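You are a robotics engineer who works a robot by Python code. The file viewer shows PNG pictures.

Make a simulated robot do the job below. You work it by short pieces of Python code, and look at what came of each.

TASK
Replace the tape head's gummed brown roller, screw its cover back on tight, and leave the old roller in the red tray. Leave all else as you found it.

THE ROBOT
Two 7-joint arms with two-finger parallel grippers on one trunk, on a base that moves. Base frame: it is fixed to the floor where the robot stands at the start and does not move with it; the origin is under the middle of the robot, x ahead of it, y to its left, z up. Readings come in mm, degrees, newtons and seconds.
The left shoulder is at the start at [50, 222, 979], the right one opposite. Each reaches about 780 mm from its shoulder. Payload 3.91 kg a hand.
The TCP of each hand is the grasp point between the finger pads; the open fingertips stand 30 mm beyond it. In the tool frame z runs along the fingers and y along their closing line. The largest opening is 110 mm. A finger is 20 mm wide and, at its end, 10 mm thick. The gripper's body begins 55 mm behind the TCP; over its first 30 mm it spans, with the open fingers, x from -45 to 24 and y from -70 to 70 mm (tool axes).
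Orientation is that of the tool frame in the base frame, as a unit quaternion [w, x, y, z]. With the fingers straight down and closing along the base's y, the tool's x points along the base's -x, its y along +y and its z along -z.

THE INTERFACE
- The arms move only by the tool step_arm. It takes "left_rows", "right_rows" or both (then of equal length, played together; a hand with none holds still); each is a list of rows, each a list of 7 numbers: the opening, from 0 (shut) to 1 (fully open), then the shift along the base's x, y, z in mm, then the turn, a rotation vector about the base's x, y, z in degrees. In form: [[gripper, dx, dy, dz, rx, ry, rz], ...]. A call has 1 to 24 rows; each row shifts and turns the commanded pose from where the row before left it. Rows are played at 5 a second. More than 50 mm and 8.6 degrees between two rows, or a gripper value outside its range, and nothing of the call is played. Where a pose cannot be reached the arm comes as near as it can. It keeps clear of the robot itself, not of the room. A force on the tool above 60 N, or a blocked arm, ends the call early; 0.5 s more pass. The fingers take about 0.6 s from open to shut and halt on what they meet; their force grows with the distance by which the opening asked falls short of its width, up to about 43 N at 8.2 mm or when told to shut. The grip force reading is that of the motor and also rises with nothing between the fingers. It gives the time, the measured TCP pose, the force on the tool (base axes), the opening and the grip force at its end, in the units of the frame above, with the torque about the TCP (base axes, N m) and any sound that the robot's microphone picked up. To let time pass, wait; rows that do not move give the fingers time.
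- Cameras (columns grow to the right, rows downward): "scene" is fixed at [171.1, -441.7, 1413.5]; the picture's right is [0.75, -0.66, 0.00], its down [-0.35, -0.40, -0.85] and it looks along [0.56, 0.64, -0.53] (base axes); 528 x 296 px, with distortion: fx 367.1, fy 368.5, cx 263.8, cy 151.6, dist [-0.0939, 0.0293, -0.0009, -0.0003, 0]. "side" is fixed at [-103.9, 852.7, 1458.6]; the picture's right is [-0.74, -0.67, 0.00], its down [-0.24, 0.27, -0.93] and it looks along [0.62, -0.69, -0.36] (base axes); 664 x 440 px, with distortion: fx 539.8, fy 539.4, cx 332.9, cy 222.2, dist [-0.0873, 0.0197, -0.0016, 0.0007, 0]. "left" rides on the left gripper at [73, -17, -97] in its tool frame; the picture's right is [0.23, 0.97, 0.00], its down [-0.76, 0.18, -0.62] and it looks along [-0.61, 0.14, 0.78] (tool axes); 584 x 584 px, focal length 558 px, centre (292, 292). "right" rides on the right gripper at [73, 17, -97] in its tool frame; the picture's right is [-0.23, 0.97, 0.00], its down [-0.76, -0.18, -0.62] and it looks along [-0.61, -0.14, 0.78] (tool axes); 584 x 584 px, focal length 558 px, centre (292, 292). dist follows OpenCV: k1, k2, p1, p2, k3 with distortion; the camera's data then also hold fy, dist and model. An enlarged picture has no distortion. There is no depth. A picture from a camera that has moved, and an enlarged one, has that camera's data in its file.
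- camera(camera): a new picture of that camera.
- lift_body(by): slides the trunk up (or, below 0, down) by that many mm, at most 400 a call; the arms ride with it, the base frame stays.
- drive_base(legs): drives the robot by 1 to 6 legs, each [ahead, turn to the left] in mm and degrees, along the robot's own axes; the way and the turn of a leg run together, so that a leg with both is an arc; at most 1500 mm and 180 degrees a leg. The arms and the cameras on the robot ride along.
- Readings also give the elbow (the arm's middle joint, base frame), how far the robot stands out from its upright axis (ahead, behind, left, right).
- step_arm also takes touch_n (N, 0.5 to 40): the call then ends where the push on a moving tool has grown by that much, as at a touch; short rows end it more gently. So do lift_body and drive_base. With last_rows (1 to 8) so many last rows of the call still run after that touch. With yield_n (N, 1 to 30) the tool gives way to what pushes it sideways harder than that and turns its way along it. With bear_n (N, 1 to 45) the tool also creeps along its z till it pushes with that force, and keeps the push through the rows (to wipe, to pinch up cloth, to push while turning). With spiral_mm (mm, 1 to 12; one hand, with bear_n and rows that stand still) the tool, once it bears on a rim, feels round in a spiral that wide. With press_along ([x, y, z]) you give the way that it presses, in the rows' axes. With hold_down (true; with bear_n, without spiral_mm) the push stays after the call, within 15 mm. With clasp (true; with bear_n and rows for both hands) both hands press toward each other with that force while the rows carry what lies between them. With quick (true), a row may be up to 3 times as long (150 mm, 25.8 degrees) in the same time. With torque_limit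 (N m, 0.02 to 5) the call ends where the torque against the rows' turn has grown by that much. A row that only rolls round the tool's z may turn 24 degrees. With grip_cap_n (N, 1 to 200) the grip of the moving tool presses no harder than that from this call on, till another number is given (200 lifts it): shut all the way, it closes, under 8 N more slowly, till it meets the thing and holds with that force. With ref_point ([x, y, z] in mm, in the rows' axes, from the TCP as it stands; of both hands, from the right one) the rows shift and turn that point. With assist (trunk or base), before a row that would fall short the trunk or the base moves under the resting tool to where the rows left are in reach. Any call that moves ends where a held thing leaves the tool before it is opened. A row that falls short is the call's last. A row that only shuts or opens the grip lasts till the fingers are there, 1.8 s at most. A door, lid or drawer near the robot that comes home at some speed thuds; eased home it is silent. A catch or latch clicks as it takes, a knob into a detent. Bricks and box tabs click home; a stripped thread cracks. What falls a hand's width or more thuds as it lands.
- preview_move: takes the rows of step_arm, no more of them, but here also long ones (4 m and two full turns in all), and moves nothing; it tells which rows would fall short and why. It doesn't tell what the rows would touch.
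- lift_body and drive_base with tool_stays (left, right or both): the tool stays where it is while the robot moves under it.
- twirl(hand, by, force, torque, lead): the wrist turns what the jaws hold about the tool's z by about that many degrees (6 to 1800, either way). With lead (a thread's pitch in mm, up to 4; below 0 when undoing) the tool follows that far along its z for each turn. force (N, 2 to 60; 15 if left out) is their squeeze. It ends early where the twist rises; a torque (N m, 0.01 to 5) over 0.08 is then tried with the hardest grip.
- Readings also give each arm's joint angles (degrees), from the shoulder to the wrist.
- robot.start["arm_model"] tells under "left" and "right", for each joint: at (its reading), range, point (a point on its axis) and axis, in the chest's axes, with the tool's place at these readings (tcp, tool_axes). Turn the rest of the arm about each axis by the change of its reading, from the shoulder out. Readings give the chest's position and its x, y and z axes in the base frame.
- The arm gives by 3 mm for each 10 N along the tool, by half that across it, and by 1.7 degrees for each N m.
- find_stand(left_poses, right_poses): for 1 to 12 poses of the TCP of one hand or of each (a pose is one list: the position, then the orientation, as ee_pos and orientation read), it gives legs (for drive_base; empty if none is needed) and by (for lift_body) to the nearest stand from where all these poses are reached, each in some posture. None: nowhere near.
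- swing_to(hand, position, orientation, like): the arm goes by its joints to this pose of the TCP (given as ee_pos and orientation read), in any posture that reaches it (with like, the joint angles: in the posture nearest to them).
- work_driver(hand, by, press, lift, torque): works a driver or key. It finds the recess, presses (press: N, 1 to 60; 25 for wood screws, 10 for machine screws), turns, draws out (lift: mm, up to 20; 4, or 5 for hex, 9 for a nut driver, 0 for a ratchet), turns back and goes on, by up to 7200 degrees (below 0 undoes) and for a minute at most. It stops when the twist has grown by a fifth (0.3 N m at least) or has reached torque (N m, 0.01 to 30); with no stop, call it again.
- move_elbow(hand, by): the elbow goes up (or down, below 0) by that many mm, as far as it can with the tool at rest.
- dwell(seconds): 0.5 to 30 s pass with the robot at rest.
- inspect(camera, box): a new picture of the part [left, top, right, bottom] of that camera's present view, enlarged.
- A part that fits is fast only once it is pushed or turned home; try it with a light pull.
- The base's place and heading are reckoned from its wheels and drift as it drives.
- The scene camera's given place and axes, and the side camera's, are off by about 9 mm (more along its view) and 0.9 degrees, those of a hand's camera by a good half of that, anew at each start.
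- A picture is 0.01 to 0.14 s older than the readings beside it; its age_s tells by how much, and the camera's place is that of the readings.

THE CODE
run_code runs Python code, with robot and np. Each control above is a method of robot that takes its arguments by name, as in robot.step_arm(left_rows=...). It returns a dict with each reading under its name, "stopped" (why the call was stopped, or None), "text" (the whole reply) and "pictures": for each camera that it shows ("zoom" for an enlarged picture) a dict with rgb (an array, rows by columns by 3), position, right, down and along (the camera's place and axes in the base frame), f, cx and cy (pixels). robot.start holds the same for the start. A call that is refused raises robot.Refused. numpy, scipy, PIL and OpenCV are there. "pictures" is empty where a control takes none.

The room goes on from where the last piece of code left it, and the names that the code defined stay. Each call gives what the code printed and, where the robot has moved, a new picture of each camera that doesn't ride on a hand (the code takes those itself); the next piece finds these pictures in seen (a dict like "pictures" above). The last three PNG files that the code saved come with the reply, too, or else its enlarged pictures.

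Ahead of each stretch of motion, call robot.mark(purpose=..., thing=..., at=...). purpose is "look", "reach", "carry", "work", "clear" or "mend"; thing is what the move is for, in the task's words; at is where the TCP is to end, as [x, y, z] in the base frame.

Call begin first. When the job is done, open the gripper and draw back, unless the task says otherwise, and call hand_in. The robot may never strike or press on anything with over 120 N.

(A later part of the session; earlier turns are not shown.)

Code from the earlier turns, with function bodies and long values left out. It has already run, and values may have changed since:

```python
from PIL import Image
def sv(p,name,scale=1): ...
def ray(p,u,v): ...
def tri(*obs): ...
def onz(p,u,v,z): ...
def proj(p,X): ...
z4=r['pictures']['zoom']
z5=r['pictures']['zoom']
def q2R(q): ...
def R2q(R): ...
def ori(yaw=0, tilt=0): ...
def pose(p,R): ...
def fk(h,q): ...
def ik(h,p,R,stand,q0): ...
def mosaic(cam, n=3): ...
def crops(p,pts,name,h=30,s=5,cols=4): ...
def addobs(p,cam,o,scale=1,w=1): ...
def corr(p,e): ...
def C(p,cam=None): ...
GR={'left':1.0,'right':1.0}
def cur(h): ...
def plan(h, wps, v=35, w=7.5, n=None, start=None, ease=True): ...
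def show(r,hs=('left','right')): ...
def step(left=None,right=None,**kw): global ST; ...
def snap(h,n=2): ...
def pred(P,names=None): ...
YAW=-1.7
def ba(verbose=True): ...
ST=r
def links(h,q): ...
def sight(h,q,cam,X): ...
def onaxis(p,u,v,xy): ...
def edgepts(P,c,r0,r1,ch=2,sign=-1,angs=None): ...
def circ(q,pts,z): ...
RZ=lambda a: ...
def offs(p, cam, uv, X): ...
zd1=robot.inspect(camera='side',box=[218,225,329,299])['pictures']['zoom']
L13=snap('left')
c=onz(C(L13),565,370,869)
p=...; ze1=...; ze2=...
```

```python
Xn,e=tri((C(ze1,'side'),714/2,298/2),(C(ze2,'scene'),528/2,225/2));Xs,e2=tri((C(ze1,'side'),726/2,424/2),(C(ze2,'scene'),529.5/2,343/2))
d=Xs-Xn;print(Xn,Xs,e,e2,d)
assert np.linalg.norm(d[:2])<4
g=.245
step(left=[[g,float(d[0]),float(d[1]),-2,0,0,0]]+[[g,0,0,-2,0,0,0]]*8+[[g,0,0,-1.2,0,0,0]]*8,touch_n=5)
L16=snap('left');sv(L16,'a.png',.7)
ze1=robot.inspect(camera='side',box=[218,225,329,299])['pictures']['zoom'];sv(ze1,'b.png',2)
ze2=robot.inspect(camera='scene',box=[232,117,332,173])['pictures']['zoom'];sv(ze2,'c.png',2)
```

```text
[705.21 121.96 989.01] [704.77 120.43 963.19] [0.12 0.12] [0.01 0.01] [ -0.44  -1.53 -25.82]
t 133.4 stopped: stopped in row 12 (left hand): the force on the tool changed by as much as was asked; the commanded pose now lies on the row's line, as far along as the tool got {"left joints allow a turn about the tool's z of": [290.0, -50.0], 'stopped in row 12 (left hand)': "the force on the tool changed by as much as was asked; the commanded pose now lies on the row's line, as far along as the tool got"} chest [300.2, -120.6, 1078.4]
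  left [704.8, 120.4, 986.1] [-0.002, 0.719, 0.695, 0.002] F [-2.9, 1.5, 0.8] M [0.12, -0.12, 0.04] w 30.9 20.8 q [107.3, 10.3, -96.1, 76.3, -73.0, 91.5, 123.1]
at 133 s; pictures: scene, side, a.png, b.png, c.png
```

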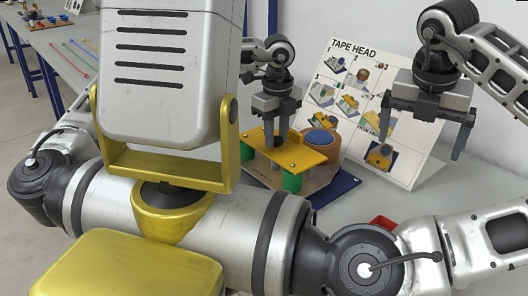

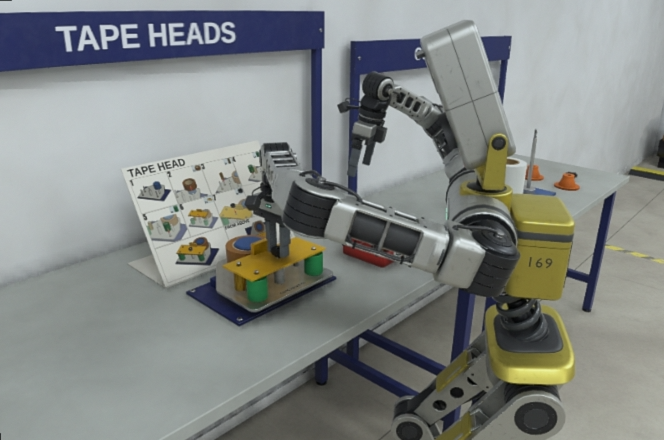

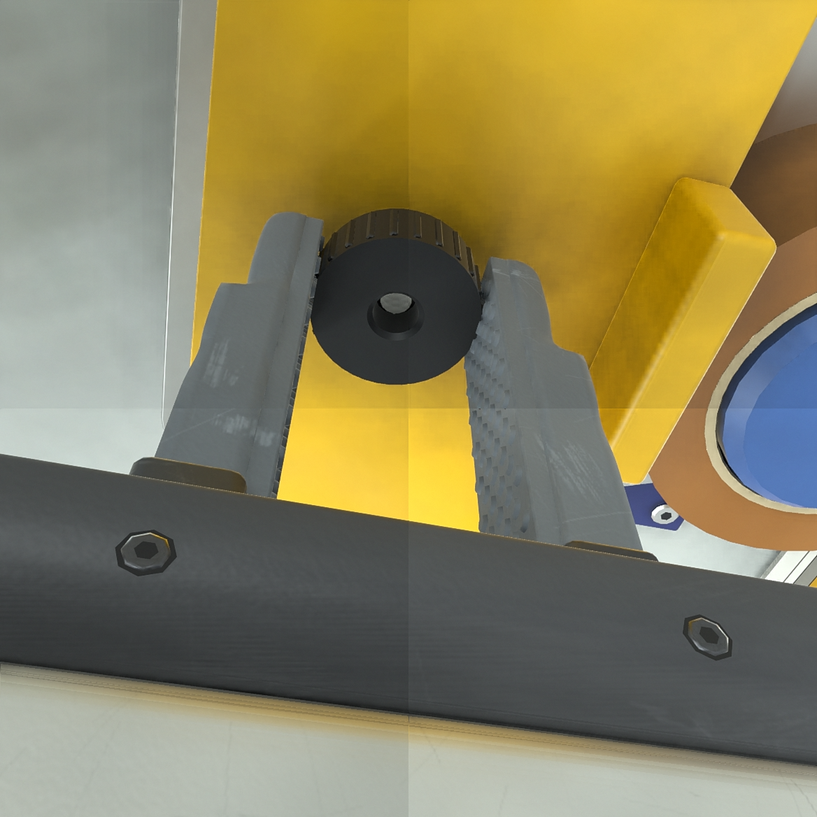

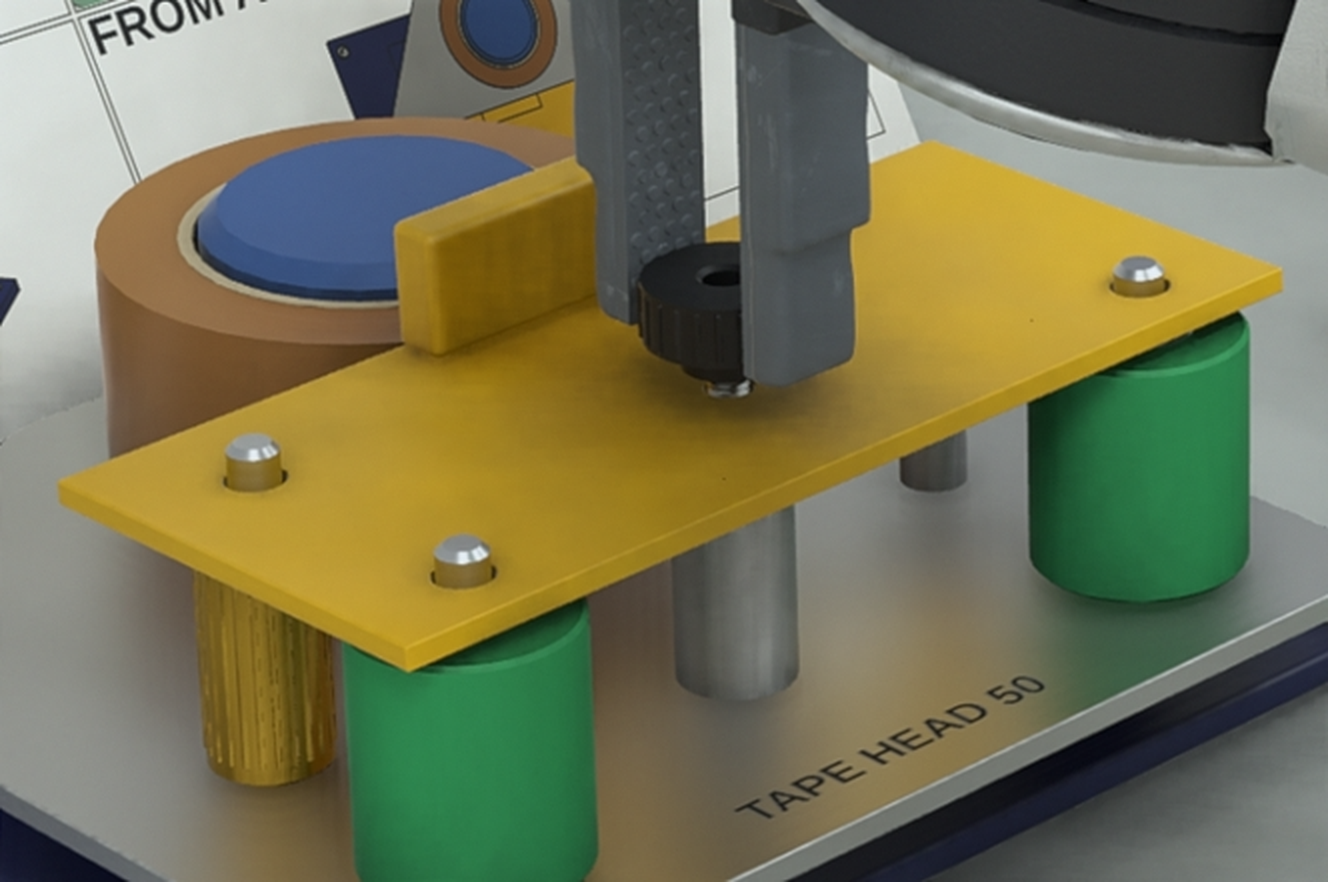

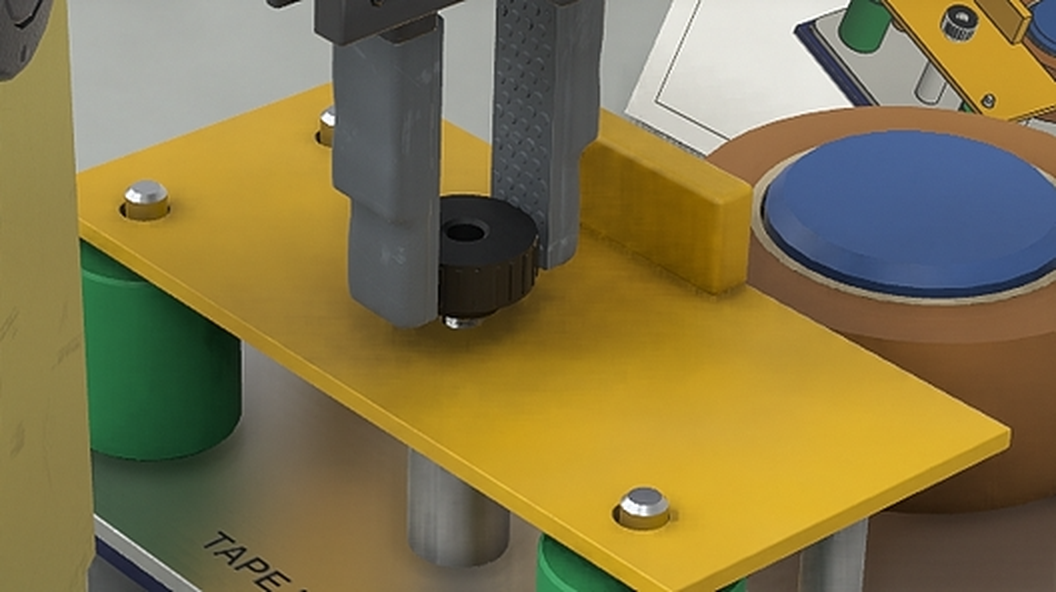

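```python
robot.mark(purpose='work',thing="cover's thumb nut",at=[704.8,120.5,981])
r=robot.twirl(hand='left',by=1800,force=18,torque=0.8,lead=1.25);ST=r;show(r,['left']);print(r['text'][-400:])
L17=snap('left');sv(L17,'a.png',.7)
ze1=robot.inspect(camera='side',box=[218,225,329,299])['pictures']['zoom'];sv(ze1,'b.png',2)
ze2=robot.inspect(camera='scene',box=[232,117,332,173])['pictures']['zoom'];sv(ze2,'c.png',2)
```

```text
t 201.4 stopped: the twist at the wrist rose to the torque asked for {'left_mean force': [0.52, 0.63, -0.1], 'right_mean force': [0.37, 0.29, 0.0], 'fingers rolled': 1479.0, 'strokes': 12} chest [300.5, -120.7, 1078.5]
  left [705.5, 120.0, 980.1] [0.0, 0.946, -0.324, -0.001] F [-0.6, -0.1, 0.4] M [0.0, 0.04, 0.01] w 47.8 0.0 q [96.9, 10.2, -82.1, 76.5, -85.4, 100.6, -0.9]
 -66.0, 107.7, 63.6]
right_elbow: [665.3, -472.0, 1171.6]
trunk travel left (down, up): [-320.0, 162.0]
robot x, y, heading: [299.1, -114.9, 30.5]
stands out: [539.0, 293.0, 319.0, 555.0]
chest position: [300.5, -120.7, 1078.5]
chest axes: [[0.8631, 0.5051, 0.0], [-0.5051, 0.8631, 0.0], [0.0, 0.0, 1.0]]
fingers rolled: 1479.0
strokes: 12
stopped: the twist at the wrist rose to the torque asked for
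at 201 s; pictures: scene, side, a.png, b.png, c.png
```

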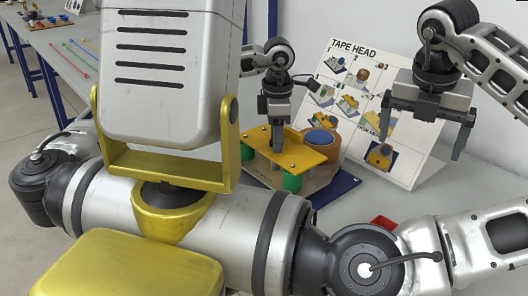

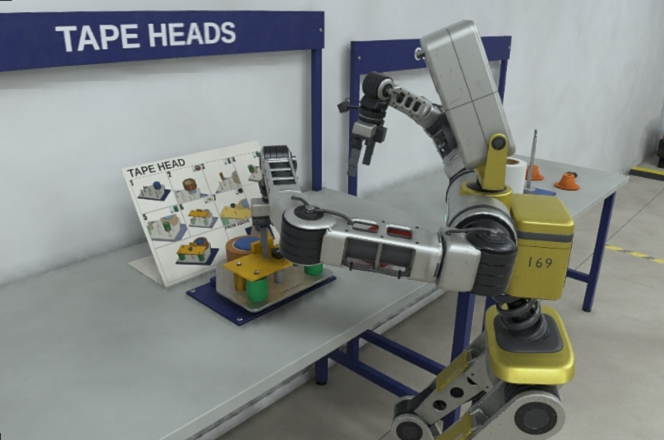

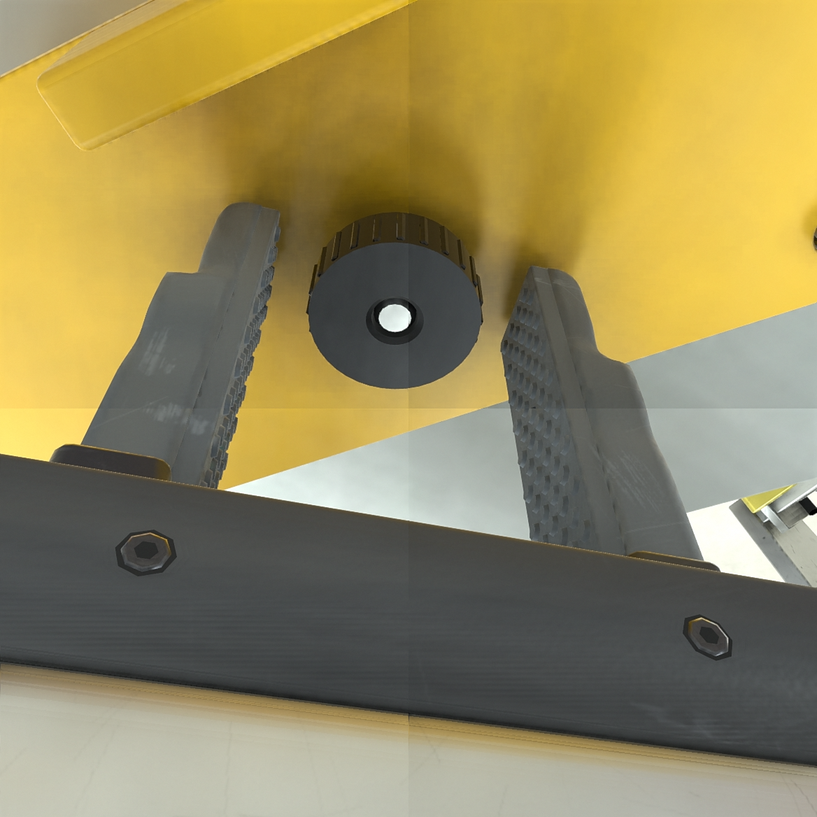

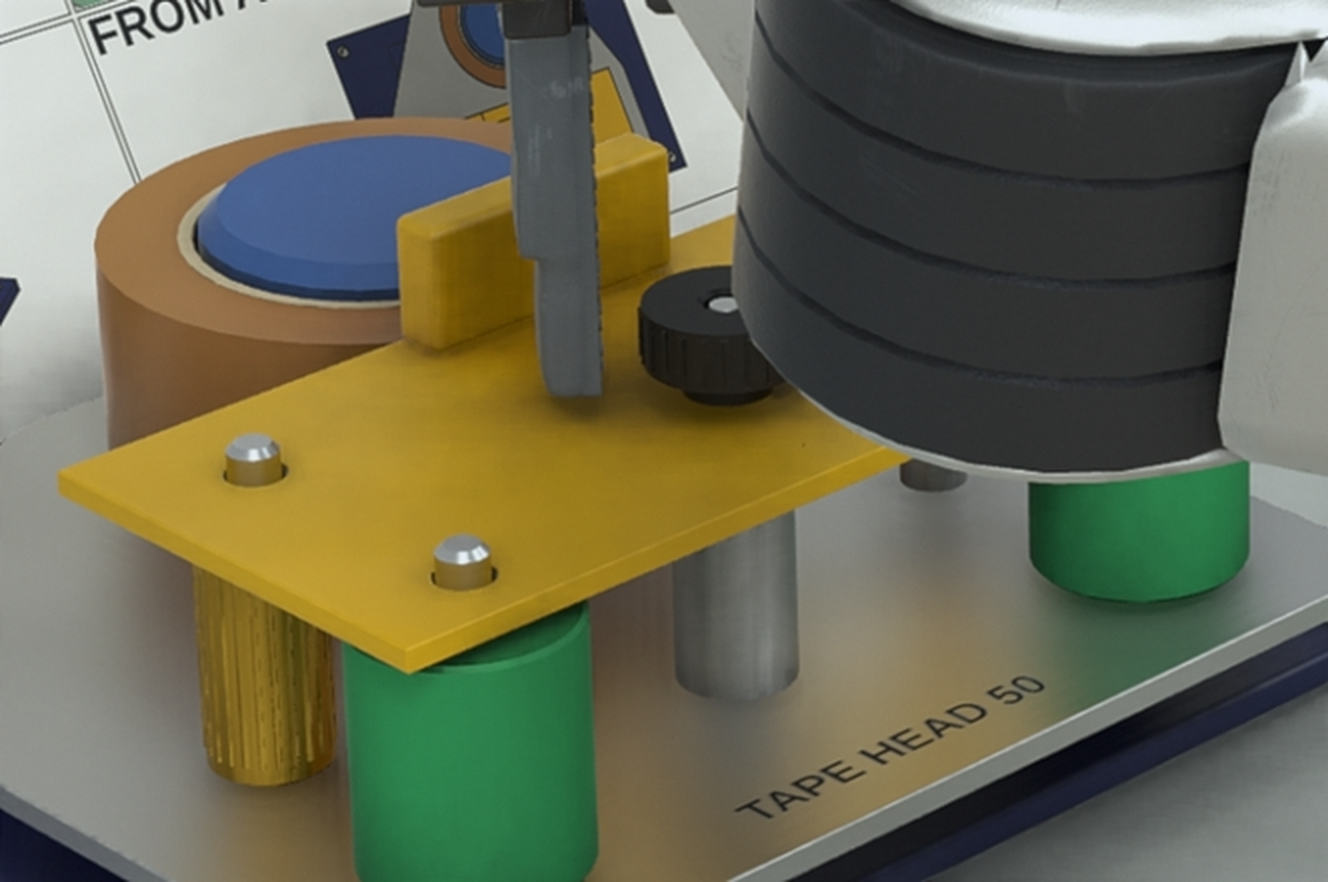

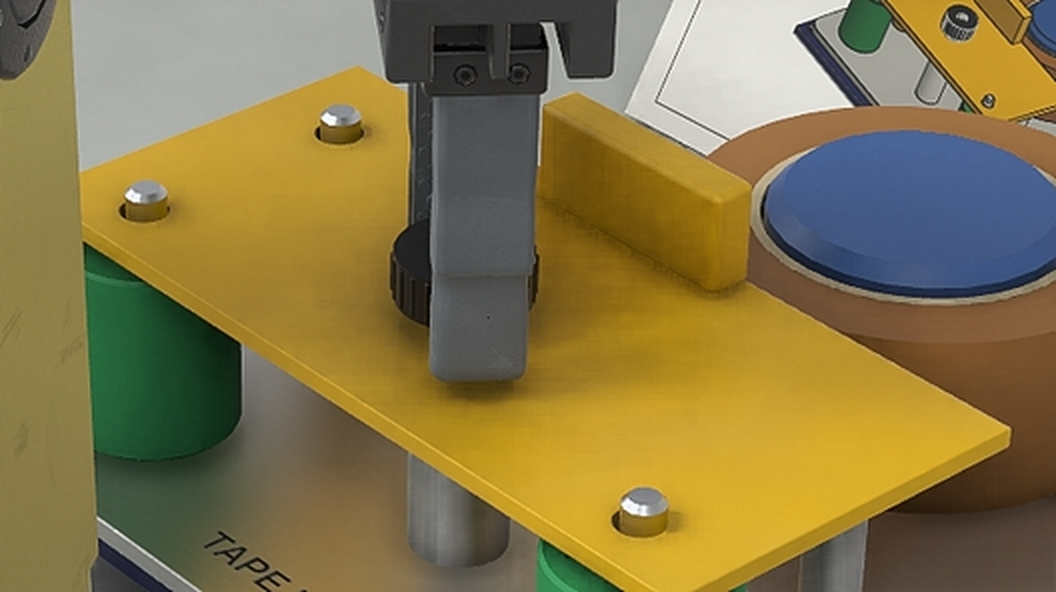

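```python
robot.mark(purpose='clear',thing="cover's thumb nut",at=[610,230,1130])
p,R=cur('left');GR['left']=.44
step(left=plan('left',[(p+[0,0,45],None,.44),([610,230,1130],None,1)]))
zf1=robot.inspect(camera='side',box=[218,225,329,299])['pictures']['zoom']
zf2=robot.inspect(camera='scene',box=[232,117,332,173])['pictures']['zoom']
Image.fromarray(np.hstack([z5['rgb'],zf1['rgb']])).save('a.png');Image.fromarray(np.hstack([z4['rgb'],zf2['rgb']])).save('b.png')
sv(robot.inspect(camera='side',box=[325,205,436,279])['pictures']['zoom'],'c.png')
```

```text
t 203.5 stopped: None {"left joints allow a turn about the tool's z of": [160.0, -210.0]} chest [300.5, -120.6, 1078.6]
  left [608.9, 230.9, 1128.7] [0.001, 0.947, -0.322, 0.0] F [0.3, 0.2, -0.3] M [-0.02, 0.02, -0.01] w 109.6 0.1 q [127.5, 30.6, -99.2, 81.9, -59.3, 104.5, -15.3]
at 203 s; pictures: scene, side, a.png, b.png, c.png
```

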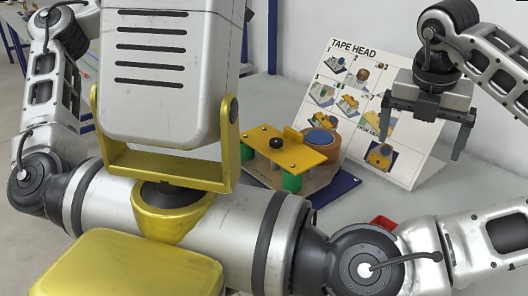

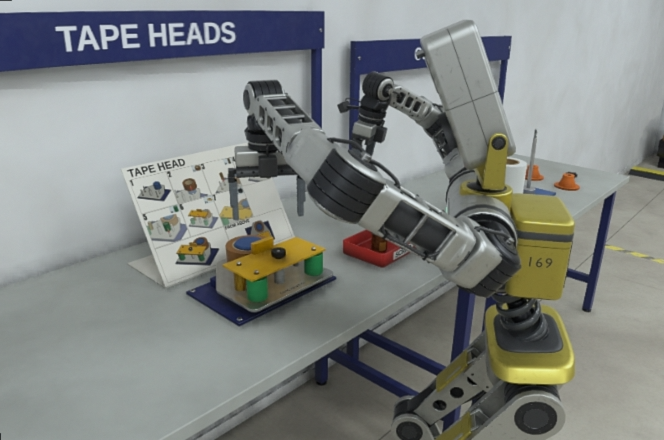

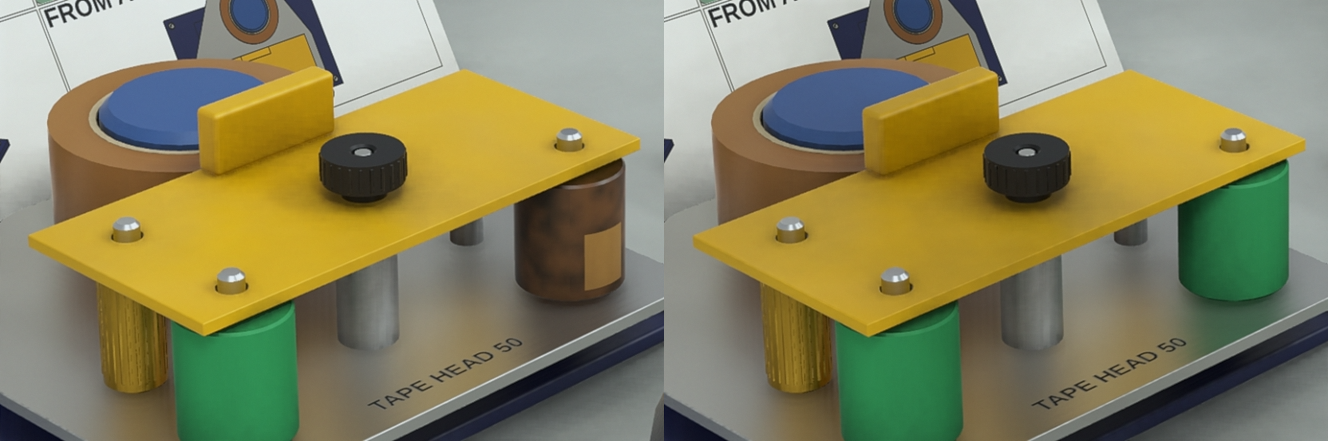

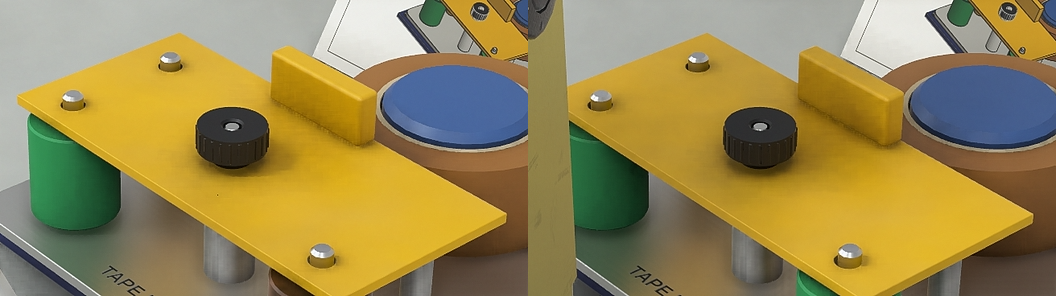

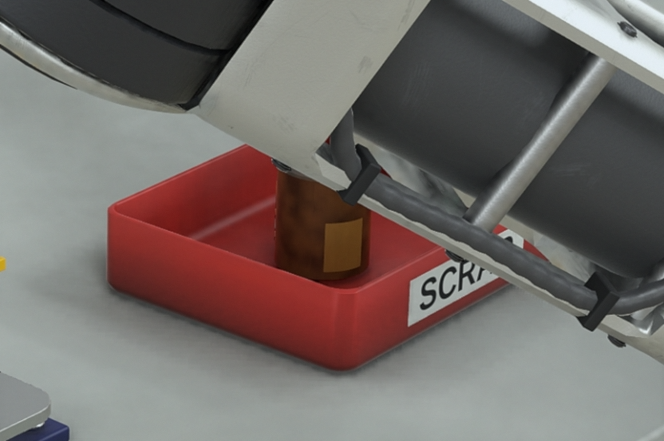

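Request:
hand_in()

```text
Handed in.
```

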